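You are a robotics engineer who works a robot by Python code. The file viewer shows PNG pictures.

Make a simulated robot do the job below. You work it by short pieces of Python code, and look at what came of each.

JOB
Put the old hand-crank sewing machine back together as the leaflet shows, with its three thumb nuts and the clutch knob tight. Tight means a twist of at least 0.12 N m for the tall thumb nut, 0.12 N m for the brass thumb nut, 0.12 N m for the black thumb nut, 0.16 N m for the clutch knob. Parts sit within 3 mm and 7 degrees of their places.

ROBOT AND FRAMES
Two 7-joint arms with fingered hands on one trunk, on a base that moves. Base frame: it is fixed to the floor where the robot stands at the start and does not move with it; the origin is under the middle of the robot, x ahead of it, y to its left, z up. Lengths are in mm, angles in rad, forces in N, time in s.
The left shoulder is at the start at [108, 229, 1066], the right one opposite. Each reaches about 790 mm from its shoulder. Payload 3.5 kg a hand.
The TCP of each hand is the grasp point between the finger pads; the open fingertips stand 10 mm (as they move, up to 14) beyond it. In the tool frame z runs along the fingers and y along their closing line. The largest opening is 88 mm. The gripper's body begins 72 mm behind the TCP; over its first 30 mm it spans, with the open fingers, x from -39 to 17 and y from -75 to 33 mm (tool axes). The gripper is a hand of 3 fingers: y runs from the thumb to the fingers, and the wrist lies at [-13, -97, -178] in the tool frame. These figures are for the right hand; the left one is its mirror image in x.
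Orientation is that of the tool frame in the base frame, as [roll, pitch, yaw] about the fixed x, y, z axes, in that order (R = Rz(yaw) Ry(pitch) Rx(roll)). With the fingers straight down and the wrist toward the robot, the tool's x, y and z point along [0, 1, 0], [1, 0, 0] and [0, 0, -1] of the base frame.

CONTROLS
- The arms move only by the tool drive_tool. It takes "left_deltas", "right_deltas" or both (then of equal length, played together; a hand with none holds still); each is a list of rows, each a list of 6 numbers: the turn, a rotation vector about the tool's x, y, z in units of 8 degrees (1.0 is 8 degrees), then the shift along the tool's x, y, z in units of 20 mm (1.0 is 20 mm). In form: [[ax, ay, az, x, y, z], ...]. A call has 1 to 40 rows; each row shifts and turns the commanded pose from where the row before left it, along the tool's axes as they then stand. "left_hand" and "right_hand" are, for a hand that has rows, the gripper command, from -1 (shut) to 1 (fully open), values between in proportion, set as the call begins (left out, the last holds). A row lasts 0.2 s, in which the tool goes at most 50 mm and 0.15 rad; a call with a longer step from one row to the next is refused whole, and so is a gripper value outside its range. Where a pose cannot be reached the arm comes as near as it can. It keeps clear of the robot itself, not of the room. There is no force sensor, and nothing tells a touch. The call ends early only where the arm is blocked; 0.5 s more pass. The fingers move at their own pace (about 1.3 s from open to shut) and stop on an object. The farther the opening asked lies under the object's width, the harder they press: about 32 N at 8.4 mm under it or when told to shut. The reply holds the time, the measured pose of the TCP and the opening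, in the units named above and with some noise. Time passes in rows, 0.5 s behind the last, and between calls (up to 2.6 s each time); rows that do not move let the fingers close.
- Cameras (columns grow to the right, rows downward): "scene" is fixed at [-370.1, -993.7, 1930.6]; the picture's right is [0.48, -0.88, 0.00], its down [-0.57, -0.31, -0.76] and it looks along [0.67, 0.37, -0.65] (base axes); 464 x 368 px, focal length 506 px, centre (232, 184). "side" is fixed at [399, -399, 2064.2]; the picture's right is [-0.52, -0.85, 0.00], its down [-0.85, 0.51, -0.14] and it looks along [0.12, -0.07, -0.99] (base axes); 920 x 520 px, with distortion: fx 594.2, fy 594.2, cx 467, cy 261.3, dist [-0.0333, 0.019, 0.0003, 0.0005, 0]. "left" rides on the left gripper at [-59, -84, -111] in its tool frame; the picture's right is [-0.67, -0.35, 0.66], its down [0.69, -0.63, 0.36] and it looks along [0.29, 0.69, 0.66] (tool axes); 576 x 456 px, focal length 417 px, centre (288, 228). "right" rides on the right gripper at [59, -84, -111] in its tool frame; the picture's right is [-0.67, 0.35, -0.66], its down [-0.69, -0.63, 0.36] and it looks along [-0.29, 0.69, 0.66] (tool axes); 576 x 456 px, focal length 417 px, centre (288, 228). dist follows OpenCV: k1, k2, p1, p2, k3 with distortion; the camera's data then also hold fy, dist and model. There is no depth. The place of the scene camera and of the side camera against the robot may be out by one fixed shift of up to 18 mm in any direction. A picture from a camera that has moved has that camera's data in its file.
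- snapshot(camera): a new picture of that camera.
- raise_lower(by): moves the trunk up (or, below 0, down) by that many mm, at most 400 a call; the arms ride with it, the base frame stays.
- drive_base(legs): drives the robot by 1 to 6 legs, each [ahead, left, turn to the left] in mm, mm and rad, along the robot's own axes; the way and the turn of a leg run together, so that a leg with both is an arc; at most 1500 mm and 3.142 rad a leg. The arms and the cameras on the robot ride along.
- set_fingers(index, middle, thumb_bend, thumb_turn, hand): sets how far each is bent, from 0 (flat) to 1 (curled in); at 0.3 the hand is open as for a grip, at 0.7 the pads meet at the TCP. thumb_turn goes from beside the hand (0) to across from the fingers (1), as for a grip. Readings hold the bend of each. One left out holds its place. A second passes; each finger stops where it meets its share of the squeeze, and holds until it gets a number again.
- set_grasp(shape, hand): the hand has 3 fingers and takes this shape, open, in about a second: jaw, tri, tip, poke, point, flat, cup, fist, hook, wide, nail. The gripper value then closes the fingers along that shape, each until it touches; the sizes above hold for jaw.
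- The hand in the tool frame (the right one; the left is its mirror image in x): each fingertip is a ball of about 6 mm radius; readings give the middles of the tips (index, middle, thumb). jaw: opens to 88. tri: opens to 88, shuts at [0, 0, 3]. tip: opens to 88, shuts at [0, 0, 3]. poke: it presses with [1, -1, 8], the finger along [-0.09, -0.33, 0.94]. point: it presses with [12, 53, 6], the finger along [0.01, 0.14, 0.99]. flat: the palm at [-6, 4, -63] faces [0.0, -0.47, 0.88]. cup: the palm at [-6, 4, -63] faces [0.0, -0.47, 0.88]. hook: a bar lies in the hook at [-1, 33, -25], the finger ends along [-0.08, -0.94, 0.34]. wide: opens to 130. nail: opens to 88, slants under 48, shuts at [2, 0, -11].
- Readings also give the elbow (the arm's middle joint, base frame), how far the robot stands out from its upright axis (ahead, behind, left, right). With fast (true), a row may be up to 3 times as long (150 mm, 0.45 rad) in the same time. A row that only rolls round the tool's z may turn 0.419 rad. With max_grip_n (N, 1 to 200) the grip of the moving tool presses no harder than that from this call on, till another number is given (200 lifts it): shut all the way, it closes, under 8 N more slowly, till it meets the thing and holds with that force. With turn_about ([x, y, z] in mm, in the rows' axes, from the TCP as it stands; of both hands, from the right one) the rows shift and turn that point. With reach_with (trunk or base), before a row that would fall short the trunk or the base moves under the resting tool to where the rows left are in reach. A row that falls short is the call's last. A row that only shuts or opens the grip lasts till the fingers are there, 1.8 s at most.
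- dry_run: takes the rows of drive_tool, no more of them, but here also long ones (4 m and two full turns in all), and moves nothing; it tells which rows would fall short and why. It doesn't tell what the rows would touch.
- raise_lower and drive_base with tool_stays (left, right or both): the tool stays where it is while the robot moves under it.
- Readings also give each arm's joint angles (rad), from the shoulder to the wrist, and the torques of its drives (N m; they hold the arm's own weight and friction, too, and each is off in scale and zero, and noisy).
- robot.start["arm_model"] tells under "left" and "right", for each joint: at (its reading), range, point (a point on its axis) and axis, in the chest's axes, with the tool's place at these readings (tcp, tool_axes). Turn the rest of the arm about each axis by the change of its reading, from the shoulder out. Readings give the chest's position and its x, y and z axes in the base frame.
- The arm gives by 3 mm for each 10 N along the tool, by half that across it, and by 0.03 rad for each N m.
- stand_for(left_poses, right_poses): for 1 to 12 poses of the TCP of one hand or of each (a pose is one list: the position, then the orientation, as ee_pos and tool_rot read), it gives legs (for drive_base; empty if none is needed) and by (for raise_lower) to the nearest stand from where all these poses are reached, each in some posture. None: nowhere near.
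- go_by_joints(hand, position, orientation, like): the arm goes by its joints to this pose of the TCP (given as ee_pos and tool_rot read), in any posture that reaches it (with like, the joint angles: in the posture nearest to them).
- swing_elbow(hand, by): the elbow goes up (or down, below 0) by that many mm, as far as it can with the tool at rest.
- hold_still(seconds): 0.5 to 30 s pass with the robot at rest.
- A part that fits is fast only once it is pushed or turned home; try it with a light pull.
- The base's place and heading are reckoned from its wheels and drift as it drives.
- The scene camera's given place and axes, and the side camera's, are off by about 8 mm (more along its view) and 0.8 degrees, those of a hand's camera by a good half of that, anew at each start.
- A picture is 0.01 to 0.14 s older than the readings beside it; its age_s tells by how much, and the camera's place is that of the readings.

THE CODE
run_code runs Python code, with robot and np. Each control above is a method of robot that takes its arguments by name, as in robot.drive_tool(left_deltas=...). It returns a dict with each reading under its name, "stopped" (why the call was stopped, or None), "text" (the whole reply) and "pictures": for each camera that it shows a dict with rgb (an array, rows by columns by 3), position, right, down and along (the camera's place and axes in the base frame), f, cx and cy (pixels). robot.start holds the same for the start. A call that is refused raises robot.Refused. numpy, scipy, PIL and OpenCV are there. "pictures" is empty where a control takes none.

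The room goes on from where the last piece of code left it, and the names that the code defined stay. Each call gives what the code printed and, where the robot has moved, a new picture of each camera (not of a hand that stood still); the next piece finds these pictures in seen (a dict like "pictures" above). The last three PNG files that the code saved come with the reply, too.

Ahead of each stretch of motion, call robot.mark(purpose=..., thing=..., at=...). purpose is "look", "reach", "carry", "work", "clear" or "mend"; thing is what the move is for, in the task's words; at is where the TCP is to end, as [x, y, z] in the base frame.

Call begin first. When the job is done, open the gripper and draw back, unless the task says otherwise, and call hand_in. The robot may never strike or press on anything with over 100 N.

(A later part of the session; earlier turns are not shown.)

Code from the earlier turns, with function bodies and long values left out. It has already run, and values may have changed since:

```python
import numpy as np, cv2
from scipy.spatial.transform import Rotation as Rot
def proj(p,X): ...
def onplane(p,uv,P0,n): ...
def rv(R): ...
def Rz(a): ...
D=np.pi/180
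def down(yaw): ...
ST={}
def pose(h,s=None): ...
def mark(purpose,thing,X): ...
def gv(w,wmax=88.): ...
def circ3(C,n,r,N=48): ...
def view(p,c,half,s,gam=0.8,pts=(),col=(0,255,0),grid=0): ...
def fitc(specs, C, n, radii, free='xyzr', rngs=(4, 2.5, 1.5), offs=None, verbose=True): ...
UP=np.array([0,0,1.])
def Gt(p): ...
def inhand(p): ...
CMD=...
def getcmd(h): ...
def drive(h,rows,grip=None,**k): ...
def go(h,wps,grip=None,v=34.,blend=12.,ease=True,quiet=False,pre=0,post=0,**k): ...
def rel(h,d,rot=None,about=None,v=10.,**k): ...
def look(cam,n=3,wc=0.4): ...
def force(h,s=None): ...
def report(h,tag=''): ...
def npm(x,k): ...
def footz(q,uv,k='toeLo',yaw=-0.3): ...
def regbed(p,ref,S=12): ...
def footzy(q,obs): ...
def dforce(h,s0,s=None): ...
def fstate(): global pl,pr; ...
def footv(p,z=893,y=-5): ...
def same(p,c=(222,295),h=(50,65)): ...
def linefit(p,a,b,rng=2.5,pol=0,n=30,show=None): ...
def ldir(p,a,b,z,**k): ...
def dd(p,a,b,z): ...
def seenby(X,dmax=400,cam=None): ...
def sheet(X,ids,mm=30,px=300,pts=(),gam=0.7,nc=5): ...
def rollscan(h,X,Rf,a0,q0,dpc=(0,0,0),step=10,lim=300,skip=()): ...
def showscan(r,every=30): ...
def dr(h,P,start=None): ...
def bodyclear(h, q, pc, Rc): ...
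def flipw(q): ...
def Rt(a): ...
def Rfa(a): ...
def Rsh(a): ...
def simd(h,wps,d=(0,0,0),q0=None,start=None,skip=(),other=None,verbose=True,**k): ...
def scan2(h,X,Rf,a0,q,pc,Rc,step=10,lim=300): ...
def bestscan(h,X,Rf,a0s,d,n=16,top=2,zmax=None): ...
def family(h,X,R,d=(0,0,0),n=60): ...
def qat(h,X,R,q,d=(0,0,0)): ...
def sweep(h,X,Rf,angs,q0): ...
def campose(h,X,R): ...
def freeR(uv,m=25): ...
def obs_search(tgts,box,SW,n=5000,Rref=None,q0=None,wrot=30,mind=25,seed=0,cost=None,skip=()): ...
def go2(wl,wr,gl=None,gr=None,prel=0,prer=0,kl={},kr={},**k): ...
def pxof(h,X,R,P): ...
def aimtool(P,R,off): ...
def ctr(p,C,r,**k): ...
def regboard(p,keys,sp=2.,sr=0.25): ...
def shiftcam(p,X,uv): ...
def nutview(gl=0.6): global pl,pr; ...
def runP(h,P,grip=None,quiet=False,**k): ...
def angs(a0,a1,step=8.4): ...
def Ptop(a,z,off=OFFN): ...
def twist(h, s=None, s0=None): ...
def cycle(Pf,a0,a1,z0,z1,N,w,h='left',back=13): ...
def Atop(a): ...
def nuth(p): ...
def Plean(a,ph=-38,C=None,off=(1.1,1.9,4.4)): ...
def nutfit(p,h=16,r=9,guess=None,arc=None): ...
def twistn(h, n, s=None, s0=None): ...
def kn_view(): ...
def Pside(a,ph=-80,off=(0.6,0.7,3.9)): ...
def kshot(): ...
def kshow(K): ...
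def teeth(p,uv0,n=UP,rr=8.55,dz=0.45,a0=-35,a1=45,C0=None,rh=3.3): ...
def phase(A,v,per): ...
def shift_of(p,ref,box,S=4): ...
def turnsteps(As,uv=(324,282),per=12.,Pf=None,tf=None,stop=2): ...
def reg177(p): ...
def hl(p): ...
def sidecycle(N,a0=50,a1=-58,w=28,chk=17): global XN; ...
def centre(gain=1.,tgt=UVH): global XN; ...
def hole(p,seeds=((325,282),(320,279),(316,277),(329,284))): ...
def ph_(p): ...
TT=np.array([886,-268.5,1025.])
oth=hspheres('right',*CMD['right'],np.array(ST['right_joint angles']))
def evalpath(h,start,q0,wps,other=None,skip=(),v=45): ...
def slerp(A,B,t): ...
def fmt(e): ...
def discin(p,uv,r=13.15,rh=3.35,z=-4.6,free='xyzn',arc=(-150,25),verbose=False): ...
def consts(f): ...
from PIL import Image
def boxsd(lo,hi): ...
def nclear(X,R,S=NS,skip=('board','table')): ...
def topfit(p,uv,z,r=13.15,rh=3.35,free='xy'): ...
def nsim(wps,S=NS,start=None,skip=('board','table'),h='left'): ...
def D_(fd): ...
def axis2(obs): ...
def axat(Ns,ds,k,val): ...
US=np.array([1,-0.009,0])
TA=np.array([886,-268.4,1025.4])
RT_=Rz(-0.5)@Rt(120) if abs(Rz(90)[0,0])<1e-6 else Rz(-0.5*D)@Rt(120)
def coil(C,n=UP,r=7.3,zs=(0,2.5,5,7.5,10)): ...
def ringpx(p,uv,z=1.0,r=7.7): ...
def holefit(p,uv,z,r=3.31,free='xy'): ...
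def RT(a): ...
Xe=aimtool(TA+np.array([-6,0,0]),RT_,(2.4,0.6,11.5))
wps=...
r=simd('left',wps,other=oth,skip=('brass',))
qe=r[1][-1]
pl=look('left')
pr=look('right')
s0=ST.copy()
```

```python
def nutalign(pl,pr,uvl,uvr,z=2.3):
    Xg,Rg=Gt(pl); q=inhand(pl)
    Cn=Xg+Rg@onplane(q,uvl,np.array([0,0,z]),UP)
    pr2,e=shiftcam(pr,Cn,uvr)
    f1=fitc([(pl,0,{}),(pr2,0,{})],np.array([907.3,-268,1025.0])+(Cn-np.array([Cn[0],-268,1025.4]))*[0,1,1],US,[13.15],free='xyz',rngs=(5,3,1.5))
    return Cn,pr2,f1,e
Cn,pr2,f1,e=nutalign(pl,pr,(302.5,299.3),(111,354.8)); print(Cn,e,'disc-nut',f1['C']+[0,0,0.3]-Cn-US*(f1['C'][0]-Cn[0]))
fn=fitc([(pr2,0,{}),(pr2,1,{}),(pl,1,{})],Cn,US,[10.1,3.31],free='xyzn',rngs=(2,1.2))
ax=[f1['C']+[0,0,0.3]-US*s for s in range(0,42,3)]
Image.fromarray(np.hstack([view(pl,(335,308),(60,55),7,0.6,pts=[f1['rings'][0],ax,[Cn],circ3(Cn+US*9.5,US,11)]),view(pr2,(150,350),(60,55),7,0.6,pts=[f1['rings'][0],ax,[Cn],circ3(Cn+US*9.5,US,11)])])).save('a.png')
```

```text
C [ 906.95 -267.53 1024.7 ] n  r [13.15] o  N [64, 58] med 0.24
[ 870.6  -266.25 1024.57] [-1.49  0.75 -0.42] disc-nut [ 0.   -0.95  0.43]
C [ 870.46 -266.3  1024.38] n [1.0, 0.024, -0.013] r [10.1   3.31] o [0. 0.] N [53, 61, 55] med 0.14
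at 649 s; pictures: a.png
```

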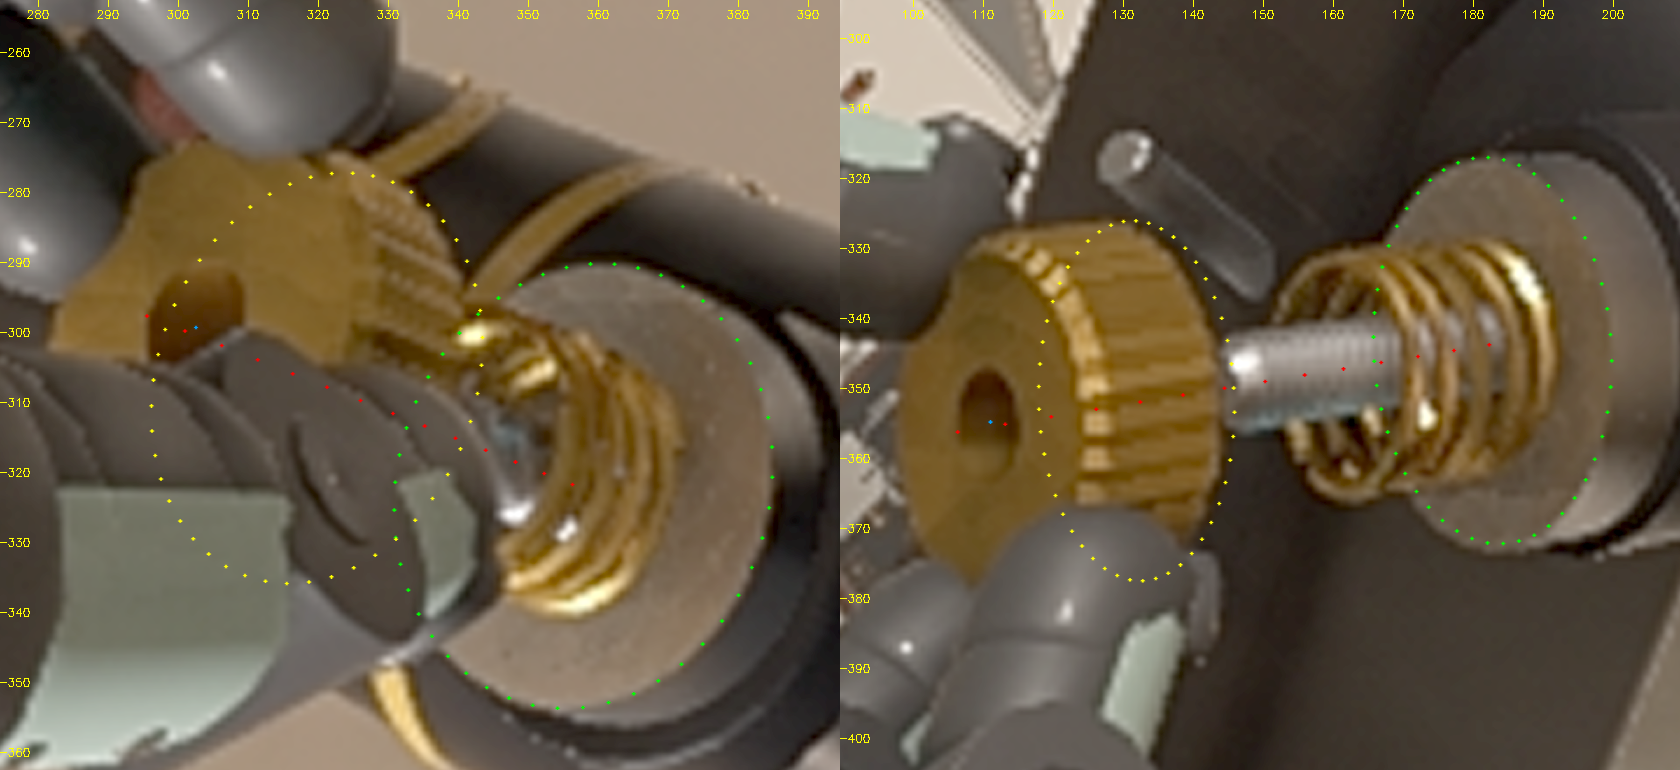

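```python
rel('left',(4.0,-1.0,0.55),rot=(0,-0.5,-1.5),about=Cn,v=2.5,quiet=True); print(dforce('left',s0))
rel('left',US*5.0,v=1.5); print(dforce('left',s0))
pl=look('left'); pr=look('right')
print(ST['left_width'],ST['left_fingertips'])
Image.fromarray(np.hstack([view(pl,(330,300),(60,55),7,0.6),view(pr,(150,350),(60,55),7,0.6)])).save('a.png')
```

```text
[-0.1  0.3  0.4]
left t 652.2 cmd [ 877.1 -263.6 1022.7] rd [ 1.5 -1.1 -0.3] G [ 0.2  0.2 -1.2] rot [0.3 0.1 0.4] w 13.0 F [ 0.1  0.7 -1.9] t567 [-0.45 -0.23 -0.02]
     elb [ 804.   30. 1248.] q [ 2.08  0.19 -1.78  1.99  0.82 -1.64  0.66]
[-0.3  0.8 -1.2]
13.0 [[-6.8, 11.1, 4.0], [7.4, 15.0, 3.4], [0.8, -13.0, 3.0]]
at 652 s; pictures: scene, left, side, a.png
```

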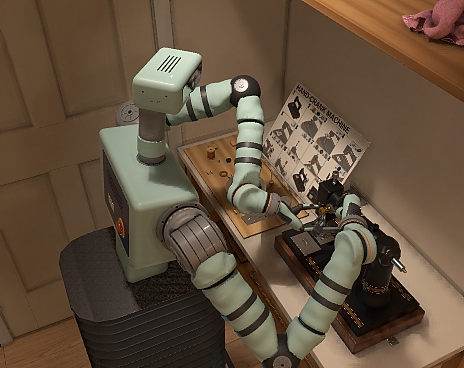

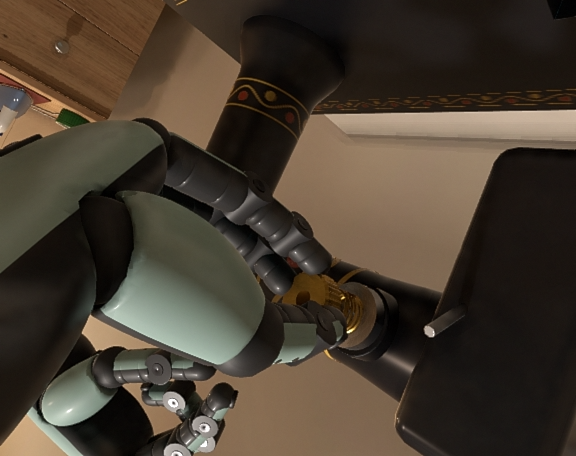

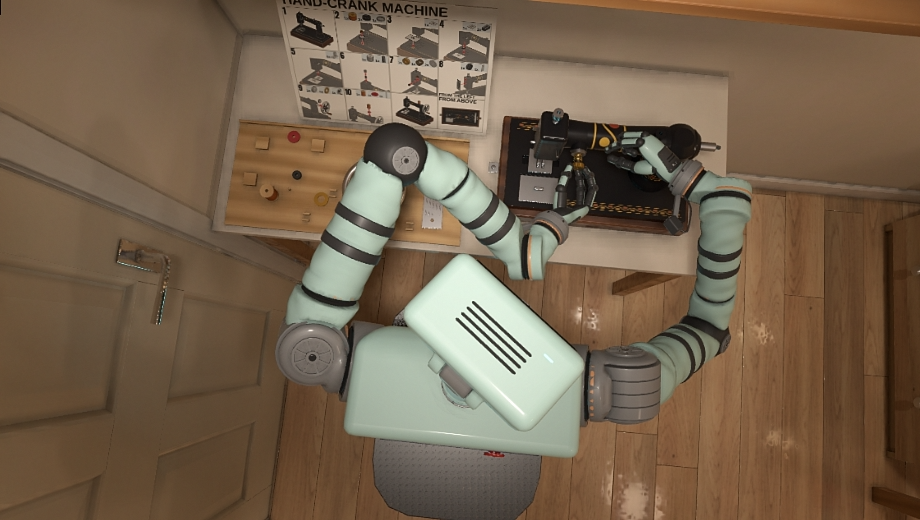

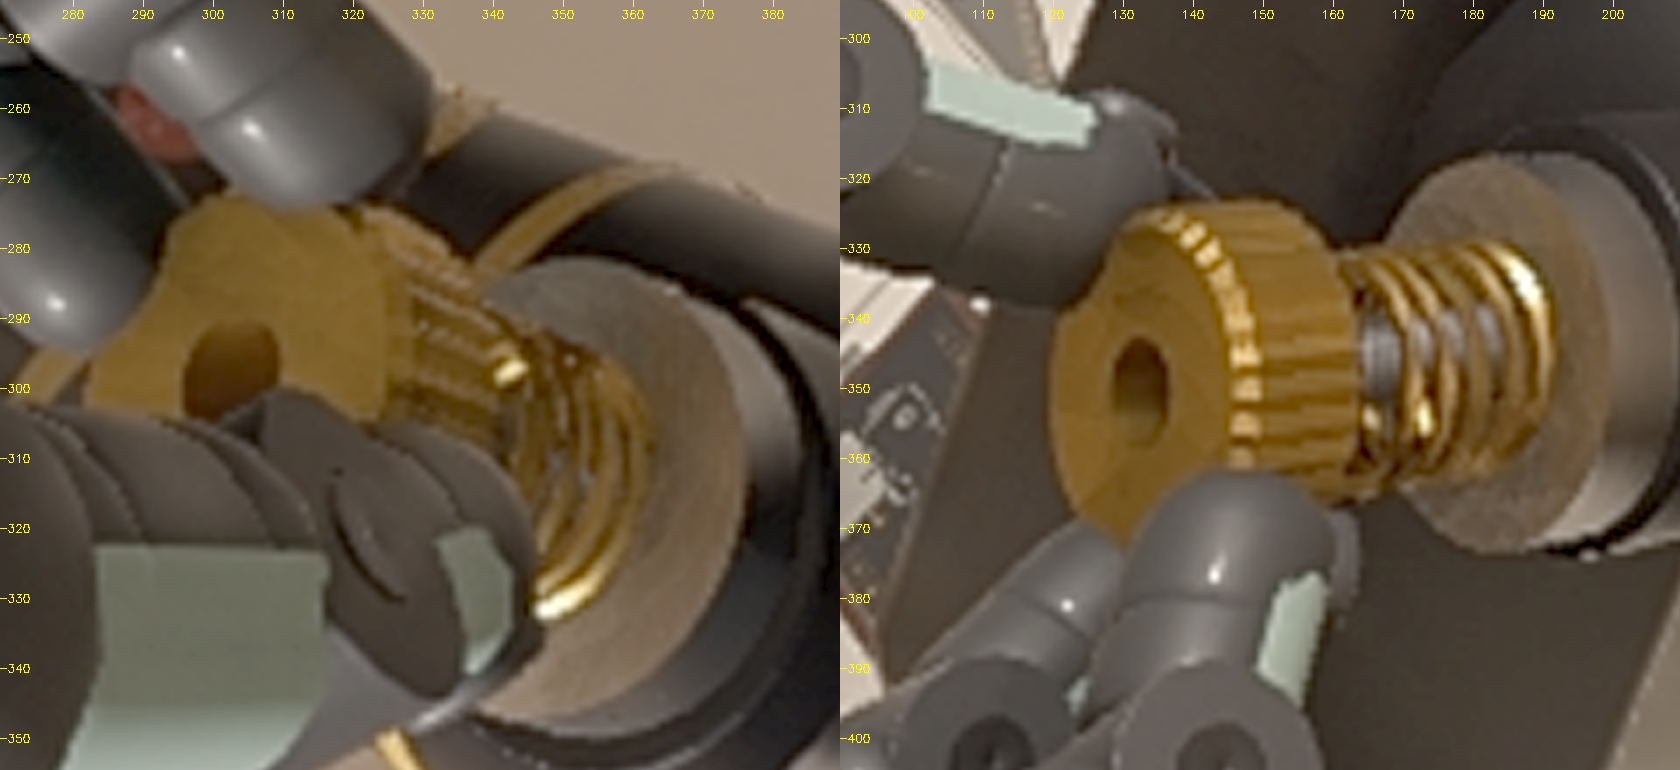

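```python
def hpx(p,uv=(135,350),z=None):
    # nut hole centre in the right picture (dark blob centroid)
    g=p['rgb'].astype(float).mean(2); x,y=int(round(uv[0])),int(round(uv[1]))
    w=g[y-11:y+12,x-8:x+9]; m=np.clip((np.percentile(w,75)-w)-6,0,12); yy,xx=np.mgrid[y-11:y+12,x-8:x+9]
    return np.array([(m*xx).sum(),(m*yy).sum()])/m.sum()
print(hpx(pr,(132.5,350.7)))
rel('left',US*3.0+np.array([0,0.2,-0.3]),v=1.5); print(dforce('left',s0))
pl=look('left'); pr=look('right'); print(hpx(pr,(137,350)))
print(ST['left_width'],ST['left_fingertips'])
Image.fromarray(np.hstack([view(pl,(330,300),(60,55),7,0.6),view(pr,(150,350),(60,55),7,0.6)])).save('a.png')
```

```text
[132.68 349.52]
left t 653.5 cmd [ 880.1 -263.4 1022.4] rd [-0.4 -1.5  1.4] G [-0.7 -0.7 -0.2] rot [0.3 0.1 0.4] w 13.1 F [-2.2  4.3 -2.4] t567 [-0.93 -0.39 -0.14]
[-2.7  4.5 -1.7]
[136.57 350.14]
13.1 [[-7.1, 11.2, 2.6], [7.4, 15.0, 3.4], [0.2, -13.0, 2.7]]
at 654 s; pictures: scene, side, a.png
```

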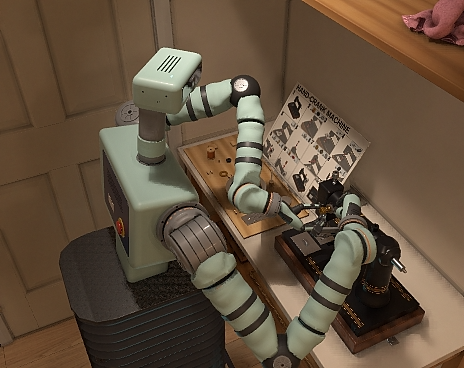

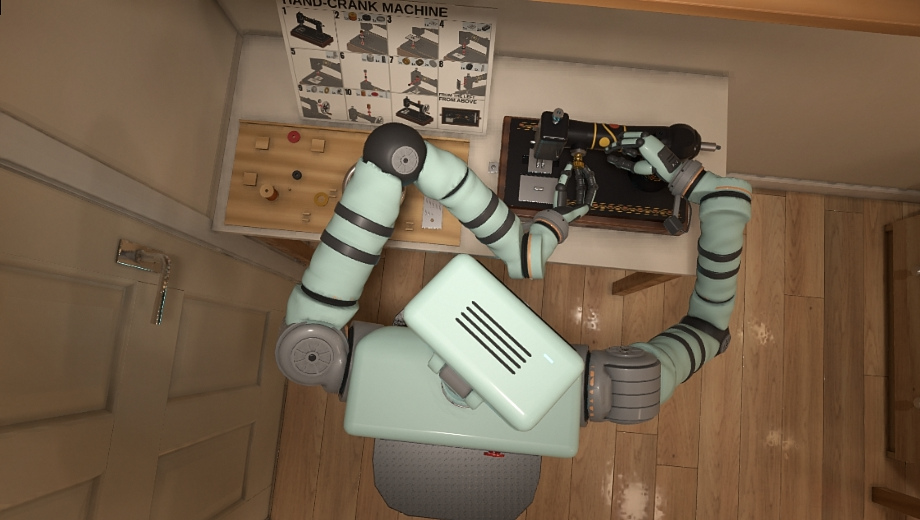

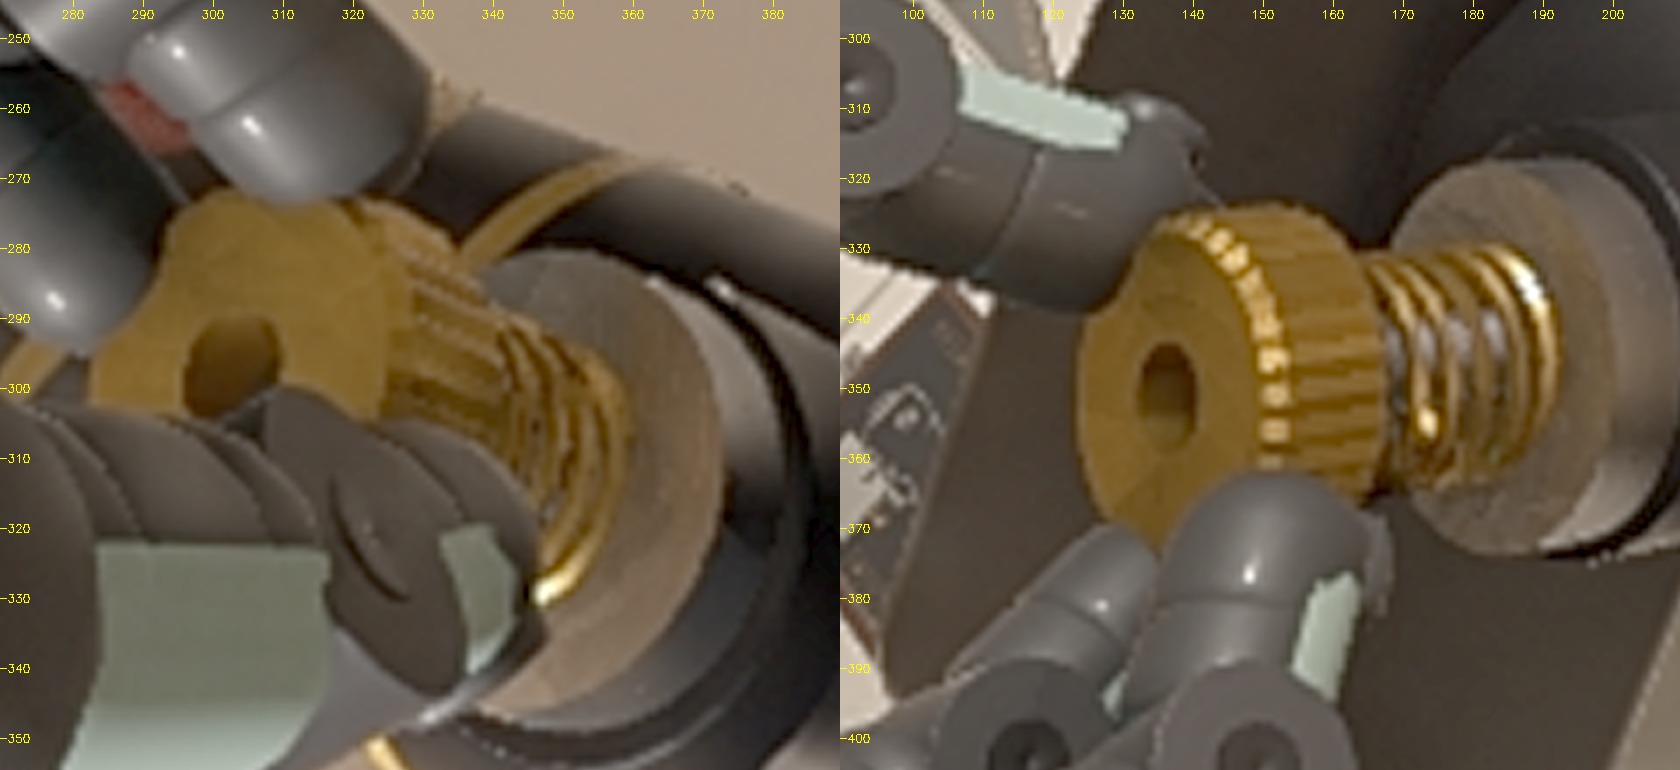

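```python
mark('work','brass thumb nut',CMD['left'][0])
X0,R0=CMD['left']; X0=X0+[0,0.7,-0.25]
An=X0+R0@np.array([4.4,1.3,0]); print(An)
def turnposes(X0,R0,An,ax,a1,step=8.0,adv=0.0):
    n=int(np.ceil(abs(a1)/step)); P=[]
    for i in range(1,n+1):
        Q=Rot.from_rotvec(ax/np.linalg.norm(ax)*a1*i/n*D).as_matrix(); P.append((An+Q@(X0-An)+ax*adv*i/n,Q@R0))
    return P
print(rv(Rt(130)@Rt(120).T))
P=[(X0,R0)]+turnposes(X0,R0,An,US,48,adv=0.15)
runP('left',P); print(dforce('left',s0))
pl=look('left'); pr=look('right')
print(ST['left_width'],ST['left_fingertips'])
Image.fromarray(np.hstack([view(pl,(330,300),(60,55),7,0.6),view(pr,(150,350),(60,55),7,0.6)])).save('a.png')
```

```text
[ 879.99 -266.01 1025.36]
[0.17 0.   0.  ]
left t 655.3 cmd [ 880.3 -261.4 1025.7] rd [-1.5 -2.  -1.2] G [-0.  -2.5  0.7] rot [ 0.3  0.2 -0.1] w 12.6 F [ 0.1 -0.1 -0.3] t567 [-0.02 -0.04 -0.01]
     q [ 2.17  0.08 -1.66  1.75  1.5  -1.71 -0.23]
[-1.4 -0.4  1. ]
12.6 [[-7.5, 9.5, 3.2], [7.0, 14.8, 3.4], [1.4, -12.8, 2.8]]
at 655 s; pictures: scene, left, side, a.png
```

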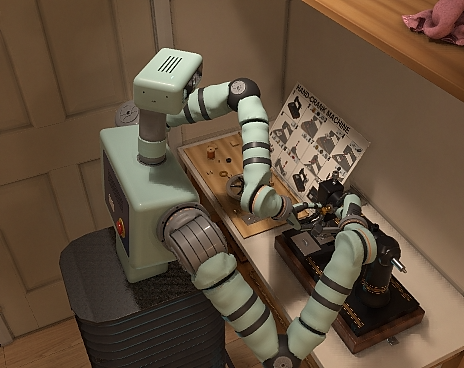

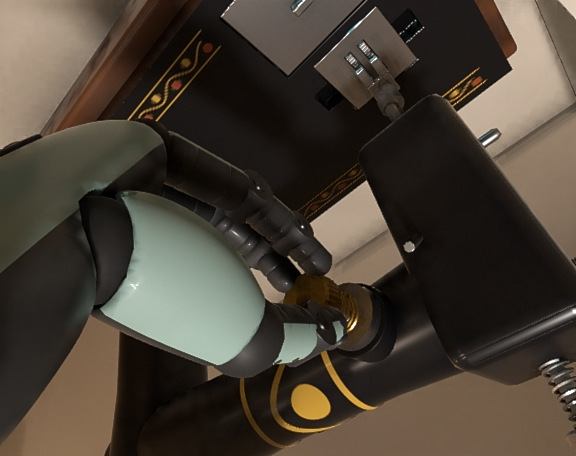

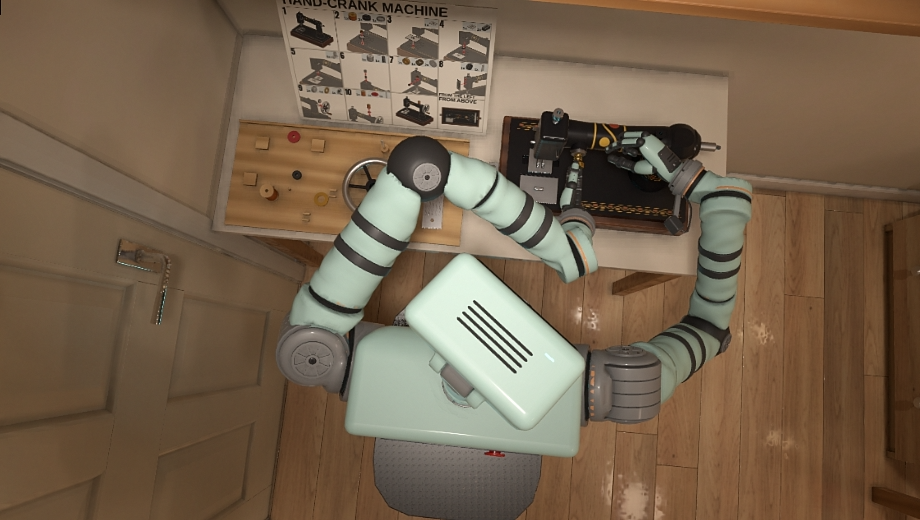

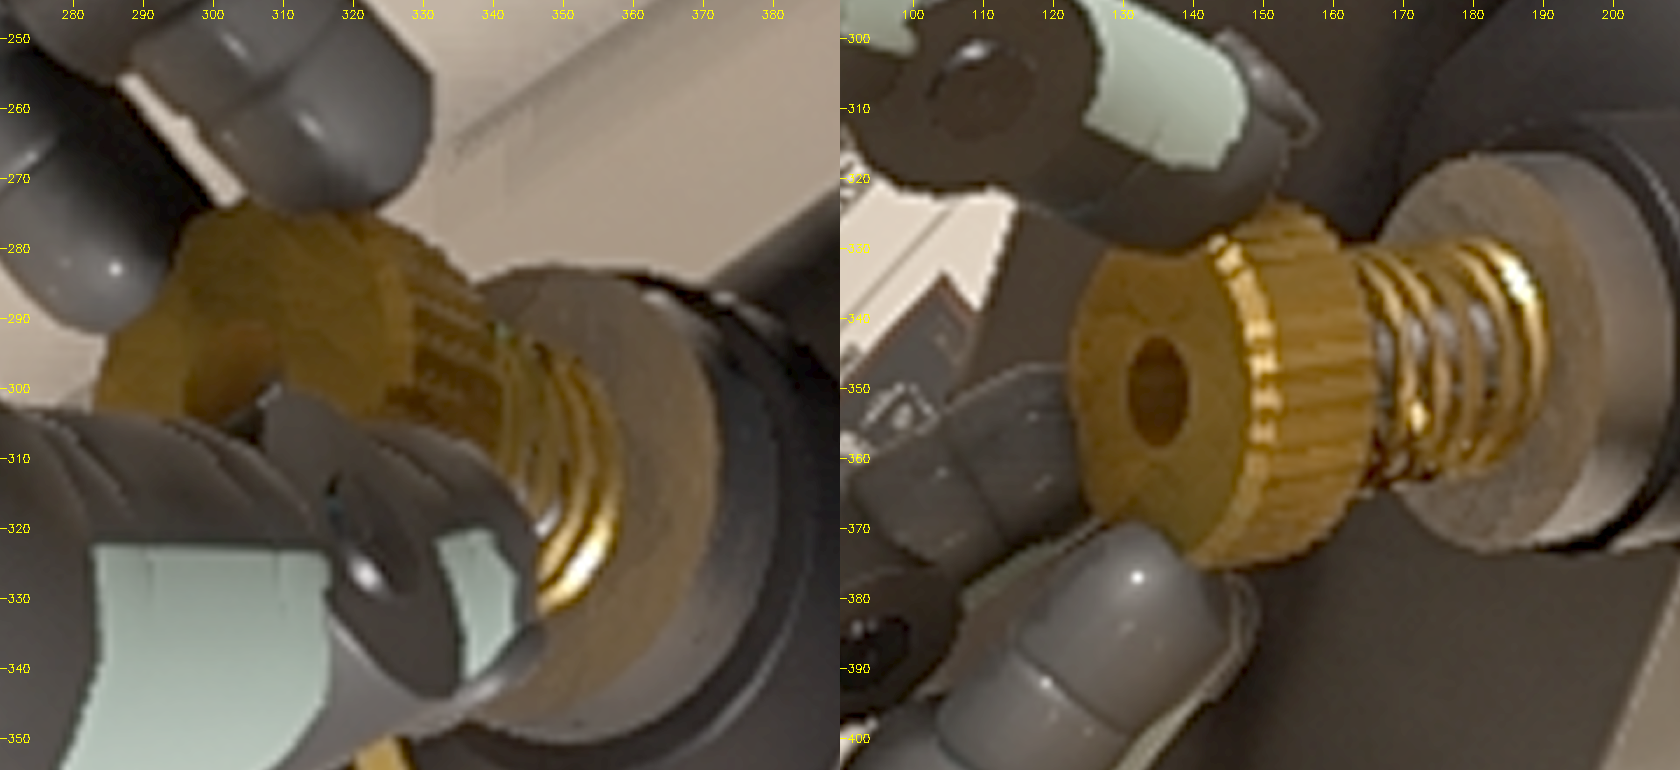

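```python
PRref=pr
def tdepth(p,uv=(136,350)):
    # nut position relative to the discs/boss in the right picture (px): template shifts
    def sh(box):
        x0,y0,x1,y1=box; a=PRref['rgb'].astype(np.float32).mean(2); b=p['rgb'].astype(np.float32).mean(2)
        r=cv2.matchTemplate(b[y0-6:y1+6,x0-6:x1+6],a[y0:y1,x0:x1],cv2.TM_CCOEFF_NORMED); _,m,_,(ix,iy)=cv2.minMaxLoc(r)
        def sub(l,c,rr): return 0.5*(l-rr)/(l-2*c+rr)
        dx=ix-6+(sub(*r[iy,ix-1:ix+2]) if 0<ix<12 else 0); dy=iy-6+(sub(*r[iy-1:iy+2,ix]) if 0<iy<12 else 0)
        return np.array([dx,dy]),m
    d,m=sh((205,280,300,400)); h=hpx(p,np.array(uv)+d); h=hpx(p,h)
    return (h-d).round(2),d.round(2),round(m,2)
print(tdepth(pr))
X0,R0=CMD['left']; X0=X0+US*1.5; An=An+US*1.5
P=[(X0,R0)]+turnposes(X0,R0,An,US,44,adv=0.15)
runP('left',P); print(dforce('left',s0))
pl=look('left'); pr=look('right'); print(tdepth(pr))
print(ST['left_width'],ST['left_fingertips'])
Image.fromarray(np.hstack([view(pl,(330,300),(60,55),7,0.6),view(pr,(150,350),(60,55),7,0.6)])).save('a.png')
```

```text
(array([134.59, 350.98]), array([ 0., -0.], dtype=float32), 1.0)
left t 657.8 cmd [ 881.9 -263.  1028.8] rd [-0.1 -0.7 -0.6] G [-0.9 -0.9 -0.7] rot [-3.6  0.1 -0.1] w 12.3 F [-3.4  1.1 -1.7] t567 [-0.69 -0.43 -0.01]
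     q [ 1.86 -0.15 -1.41  1.4   1.96 -2.7  -0.45]
[-0.3  1.9 -2. ]
(array([136.77, 346.35]), array([0.83, 0.06], dtype=float32), 0.98)
12.3 [[-7.5, 9.5, 3.2], [6.7, 15.9, 4.2], [-1.0, -11.1, 3.2]]
at 658 s; pictures: scene, left, side, a.png
```

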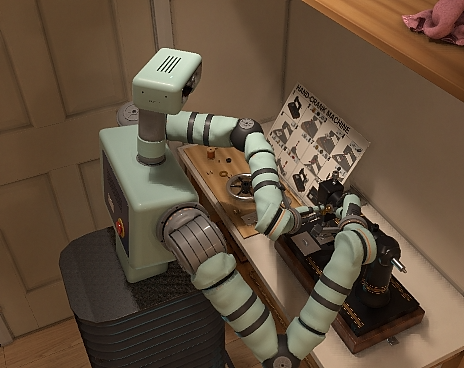

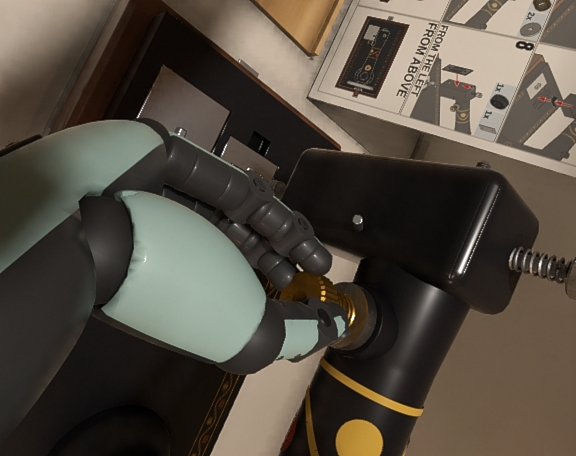

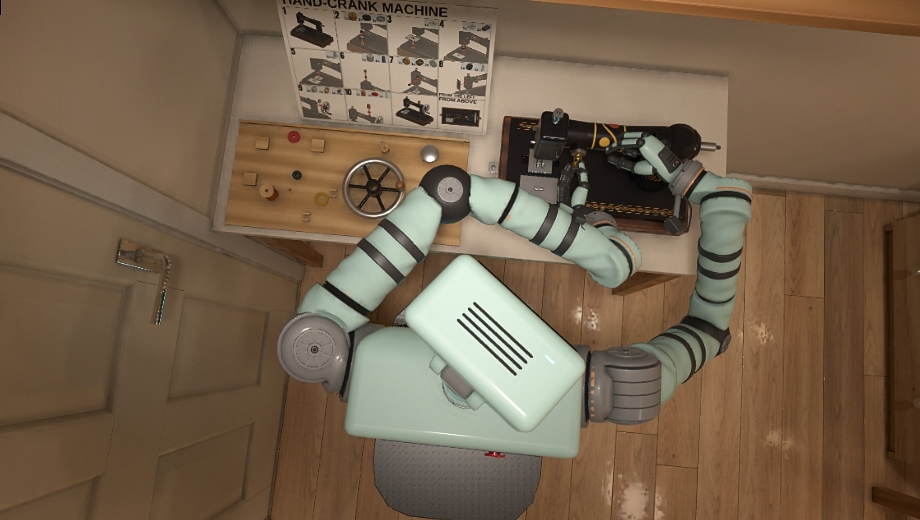

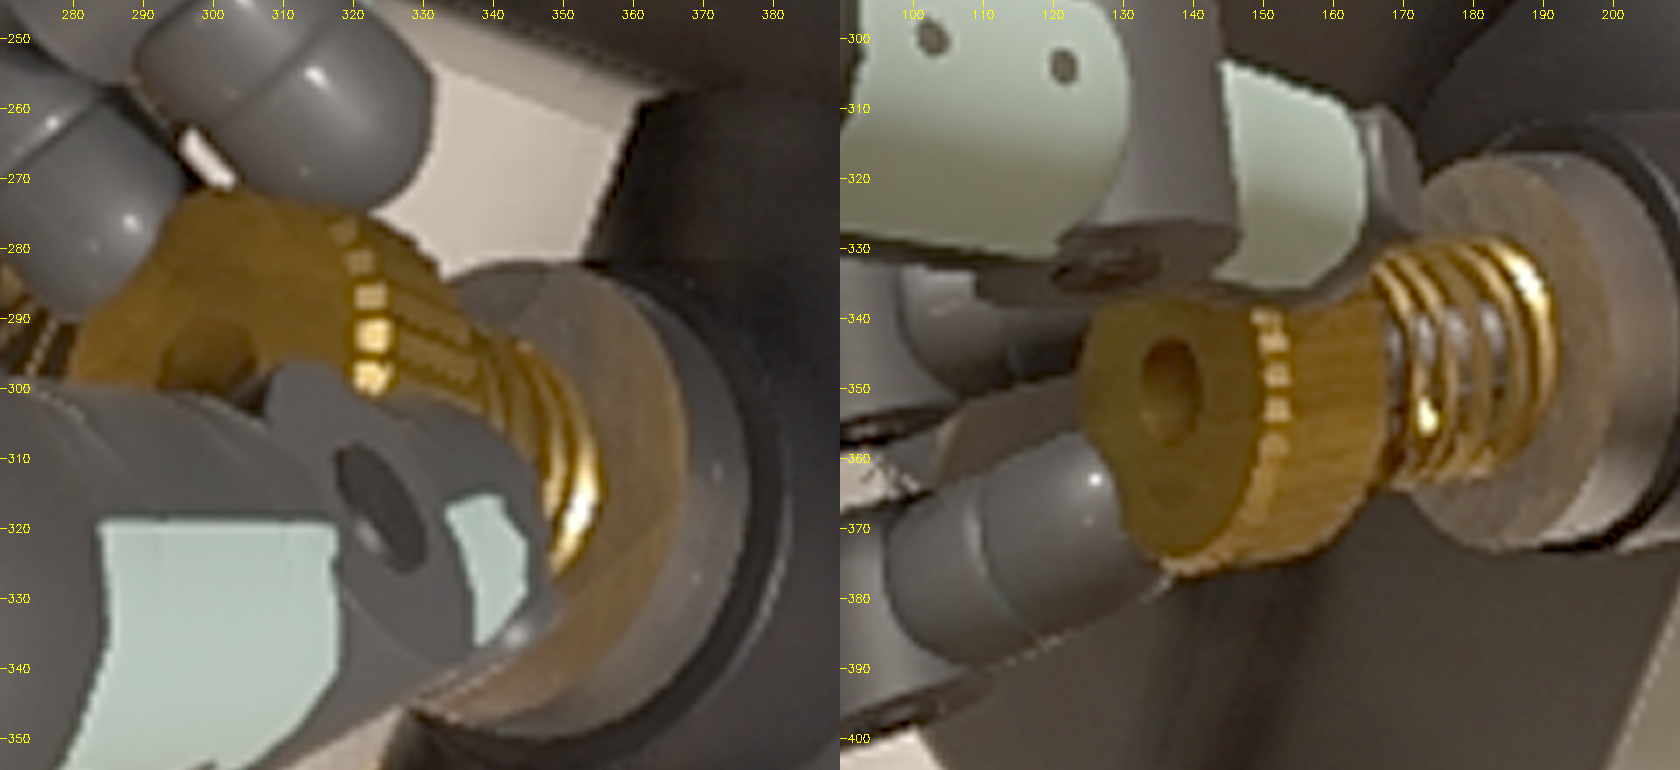

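```python
s1=ST.copy()
rel('left',-US*3.2,v=1.6); print(dforce('left',s1))
pl=look('left'); pr=look('right'); print(tdepth(pr))
print(ST['left_width'],ST['left_fingertips'])
Image.fromarray(np.hstack([view(pl,(330,300),(60,55),7,0.6),view(pr,(150,350),(60,55),7,0.6)])).save('a.png')
```

```text
left t 659.0 cmd [ 878.7 -263.  1028.8] rd [ 2.3 -0.7  1. ] G [ 3.2 -1.6 -1.1] rot [-3.8  0.1 -0.1] w 13.0 F [ 0.2  2.  -0.9] t567 [-0.35 -0.07 -0.03]
[3.8 1.  0.7]
(array([136.52, 346.43]), array([0.58, 0.01], dtype=float32), 0.98)
13.0 [[-7.2, 12.0, 2.5], [6.7, 15.9, 4.2], [0.3, -11.5, 2.6]]
at 659 s; pictures: scene, side, a.png
```

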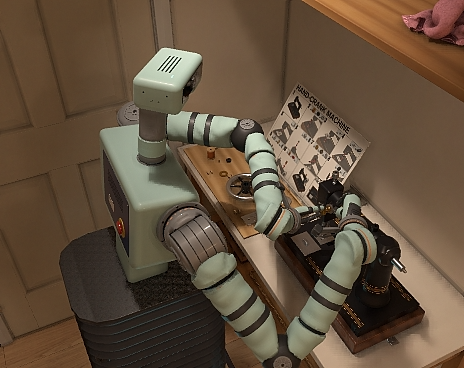

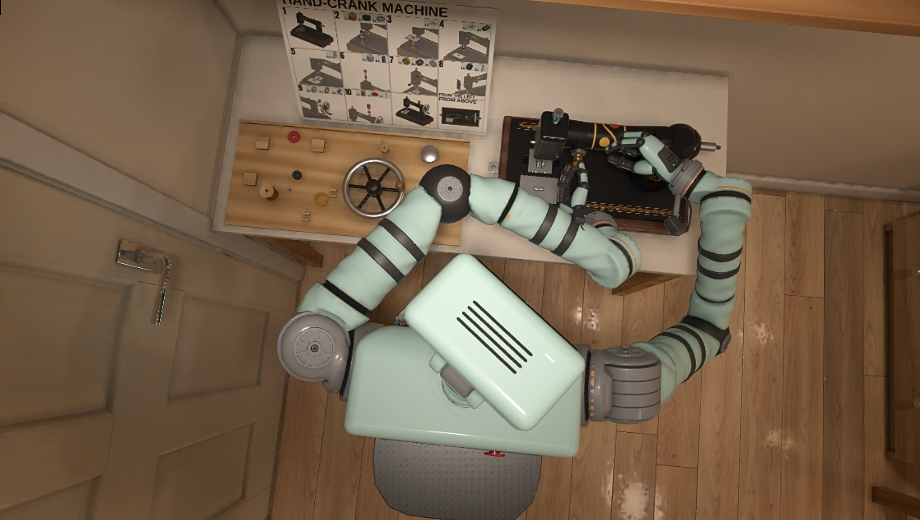

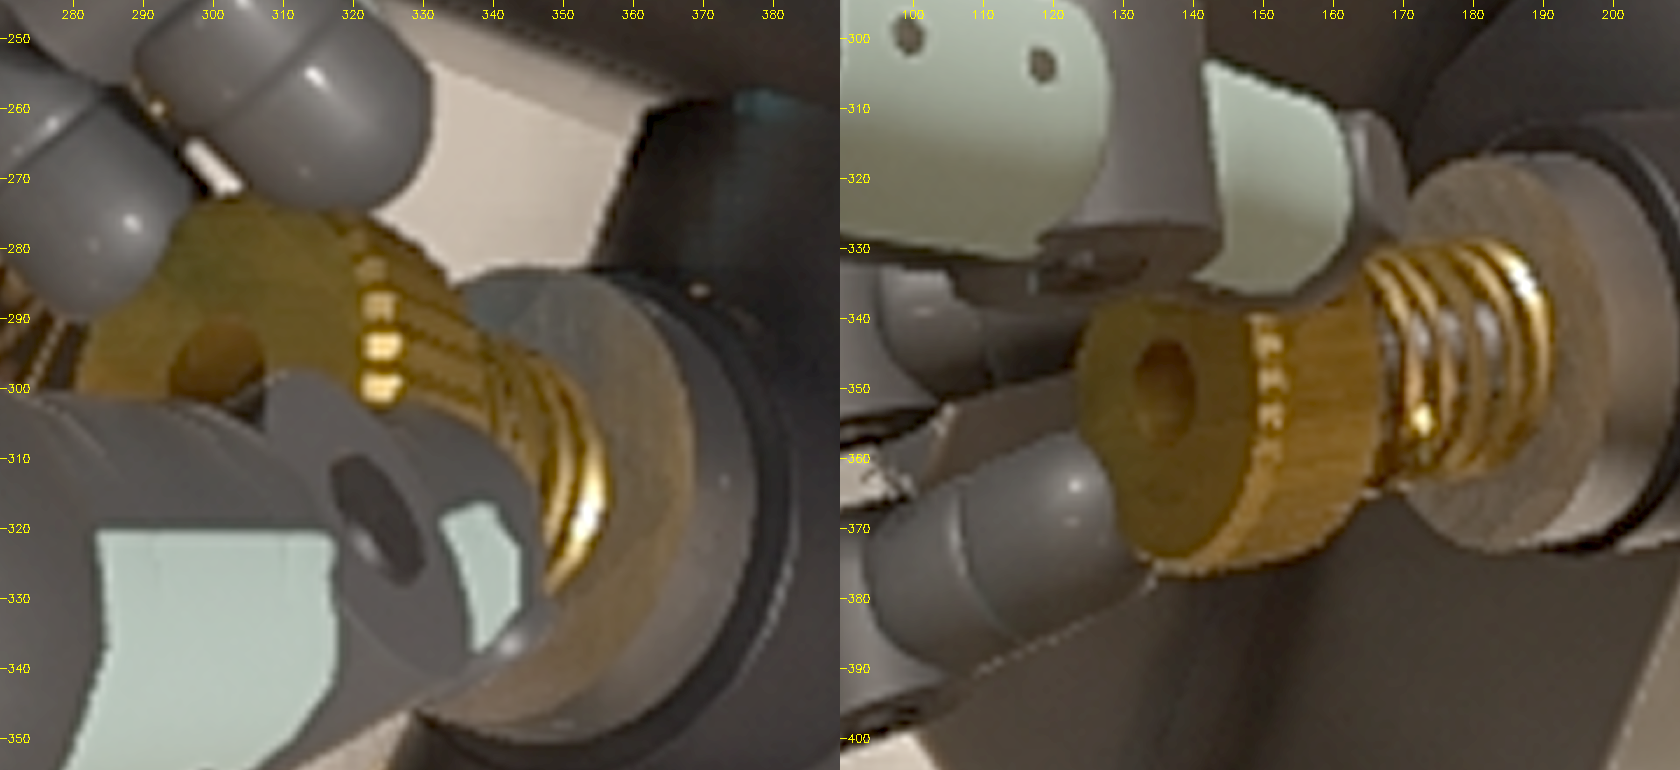

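```python
AXB=np.array([882.0,-265.9,1025.3]); OFFB=np.array([0.9,1.3,0])
def PfB(a,u): 
    R=RT(a); return (AXB+US*(u-882.0)-R@OFFB,R)
def backto(h,Pf,afrom,a0,z,w,step=13):
    drive(h,[[0]*6],grip=gv(w))
    n=int(np.ceil(abs(afrom-a0)/step)); A=np.linspace(afrom,a0,n+1)[1:]
    runP(h,[Pf(a,z) for a in A],quiet=True,fast=True)
def fwd(h,Pf,a0,a1,z0,z1,N,step=8.4,fast=False):
    drive(h,[[0]*6],grip=-1,max_grip_n=N)
    w0=ST[h+'_width']; t0=ST[h+'_fingertips']; F0=force(h)[0]
    n=int(np.ceil(abs(a1-a0)/step)); A=np.linspace(a0,a1,n+1)[1:]; Z=np.linspace(z0,z1,n+1)[1:]
    runP(h,[Pf(a,z) for a,z in zip(A,Z)],quiet=True,**({'fast':True} if fast else {}))
    print('t',ST['clock'],'w',w0,'->',ST[h+'_width'],'F',F0,force(h)[0],'rd',(pose(h)[0]-CMD[h][0]).round(1),'tips',t0,ST[h+'_fingertips'])
backto('left',PfB,208,-5,881.8,31); report('left'); print(ST['left_joint angles'])
pl=look('left'); pr=look('right'); print(tdepth(pr)); print(holefit(pl,(307,289),0.3)[:2])
Image.fromarray(np.hstack([view(pl,(320,290),(60,55),7,0.6,pts=[proj(inhand(pl),np.array([0.9,1.3,0.3])).ravel()]),view(pr,(150,350),(60,55),7,0.6)])).save('a.png')
```

```text
left t 664.2 cmd [ 881.8 -266.9 1024.1] rd [-0.5 -1.8 -0.1] G [ 1.2 -1.2  0. ] rot [-3.7  0.1  0.4] w 30.1 F [0.8 0.4 0.6] t567 [ 0.05  0.04 -0.02]
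[0.96, -0.194, -1.344, 1.323, -0.766, -2.114, 2.353]
(array([136.09, 350.33]), array([ 0.75, -0.04], dtype=float32), 0.98)
(array([1.17, 0.8 , 0.3 ]), array([305.03, 293.01]))
at 664 s; pictures: scene, left, side, a.png
```

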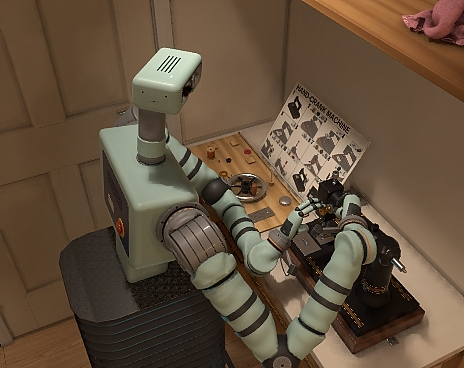

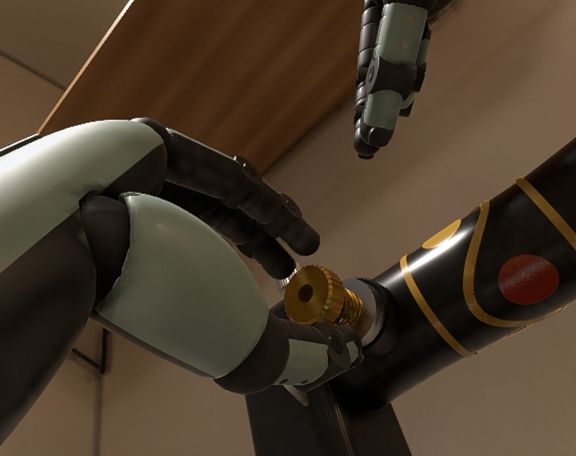

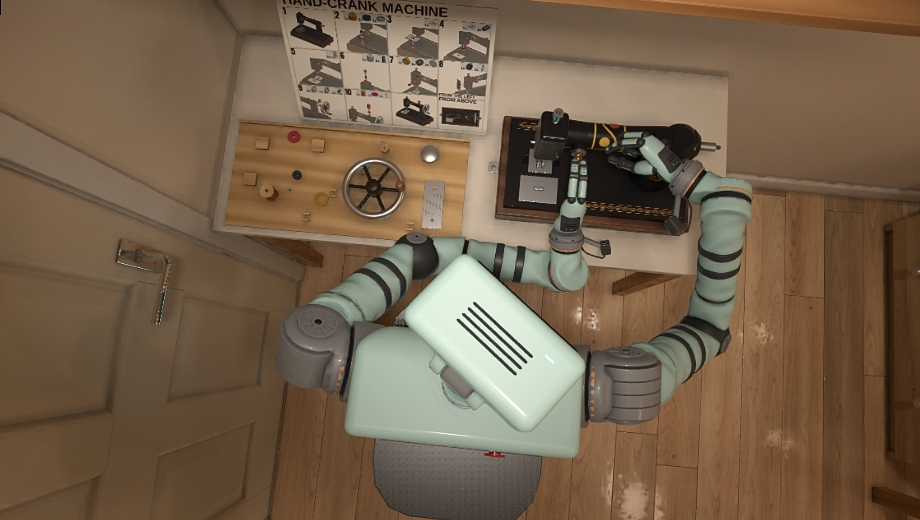

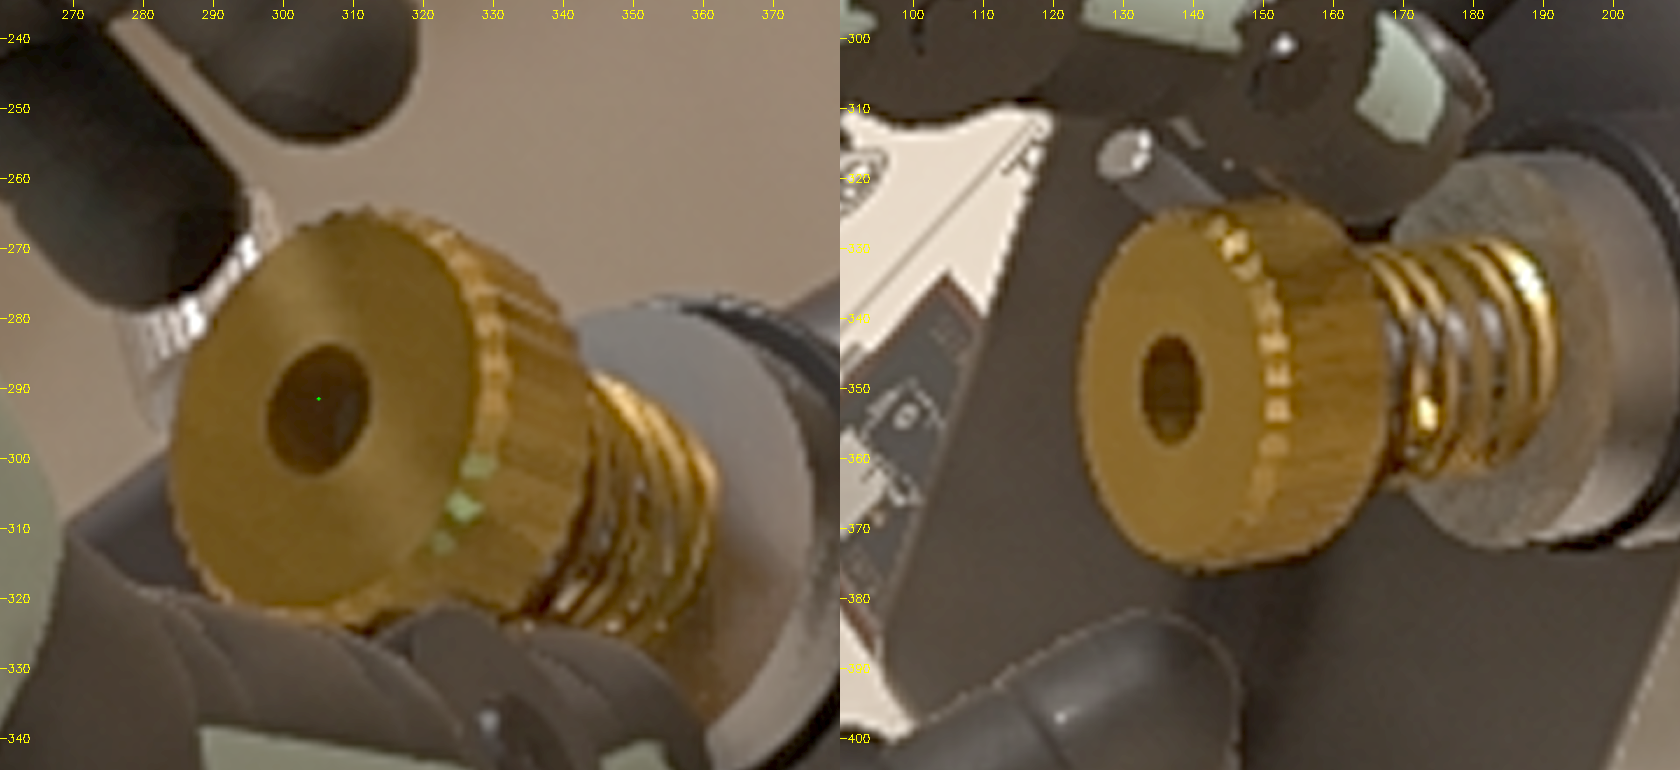

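```python
g=getcmd('left'); print(g[0]-CMD['left'][0],rv(g[1]@CMD['left'][1].T)/D); CMD['left']=g[:2]
X0,R0=CMD['left']; AXB=X0+R0@np.array([1.17,0.8,0]); print(AXB); ub=AXB[0]; AXB=AXB+US*(882-ub)
fwd('left',PfB,-8.7,188,ub,ub+0.5,10)
print(ST['left_joint angles'])
backto('left',PfB,188,-10,ub+0.55,31)
pl=look('left'); pr=look('right'); print(tdepth(pr)); print(holefit(pl,(305,292),0.3)[:2],ST['left_joint angles'])
Image.fromarray(np.hstack([view(pl,(320,290),(60,55),7,0.6,pts=[proj(inhand(pl),np.array([0.9,1.3,0.3])).ravel()]),view(pr,(150,350),(60,55),7,0.6)])).save('a.png')
```

```text
[ 1.02 -0.85  0.16] [-3.7  -0.07  0.1 ]
[ 882.82 -266.48 1024.86]
t 670.7 w 16.0 -> 15.2 F [0.9 0.1 1.8] [ 0.8  4.8 -0.9] rd [ 0.2 -0.4 -0.5] tips [[-6.9, 13.7, 3.7], [7.9, 13.3, 4.0], [-1.0, -15.9, 1.9]] [[-7.9, 11.5, 2.9], [9.2, 13.7, 3.5], [-1.4, -14.5, 1.1]]
[2.018, -0.047, -1.538, 1.541, 1.71, -2.145, -0.433]
(array([137.09, 350.18]), array([ 0.68, -0.04], dtype=float32), 0.98)
(array([1.03, 1.99, 0.3 ]), array([304.03, 290.26])) [1.011, -0.19, -1.382, 1.309, -0.651, -2.21, 2.442]
at 676 s; pictures: scene, side, a.png
```

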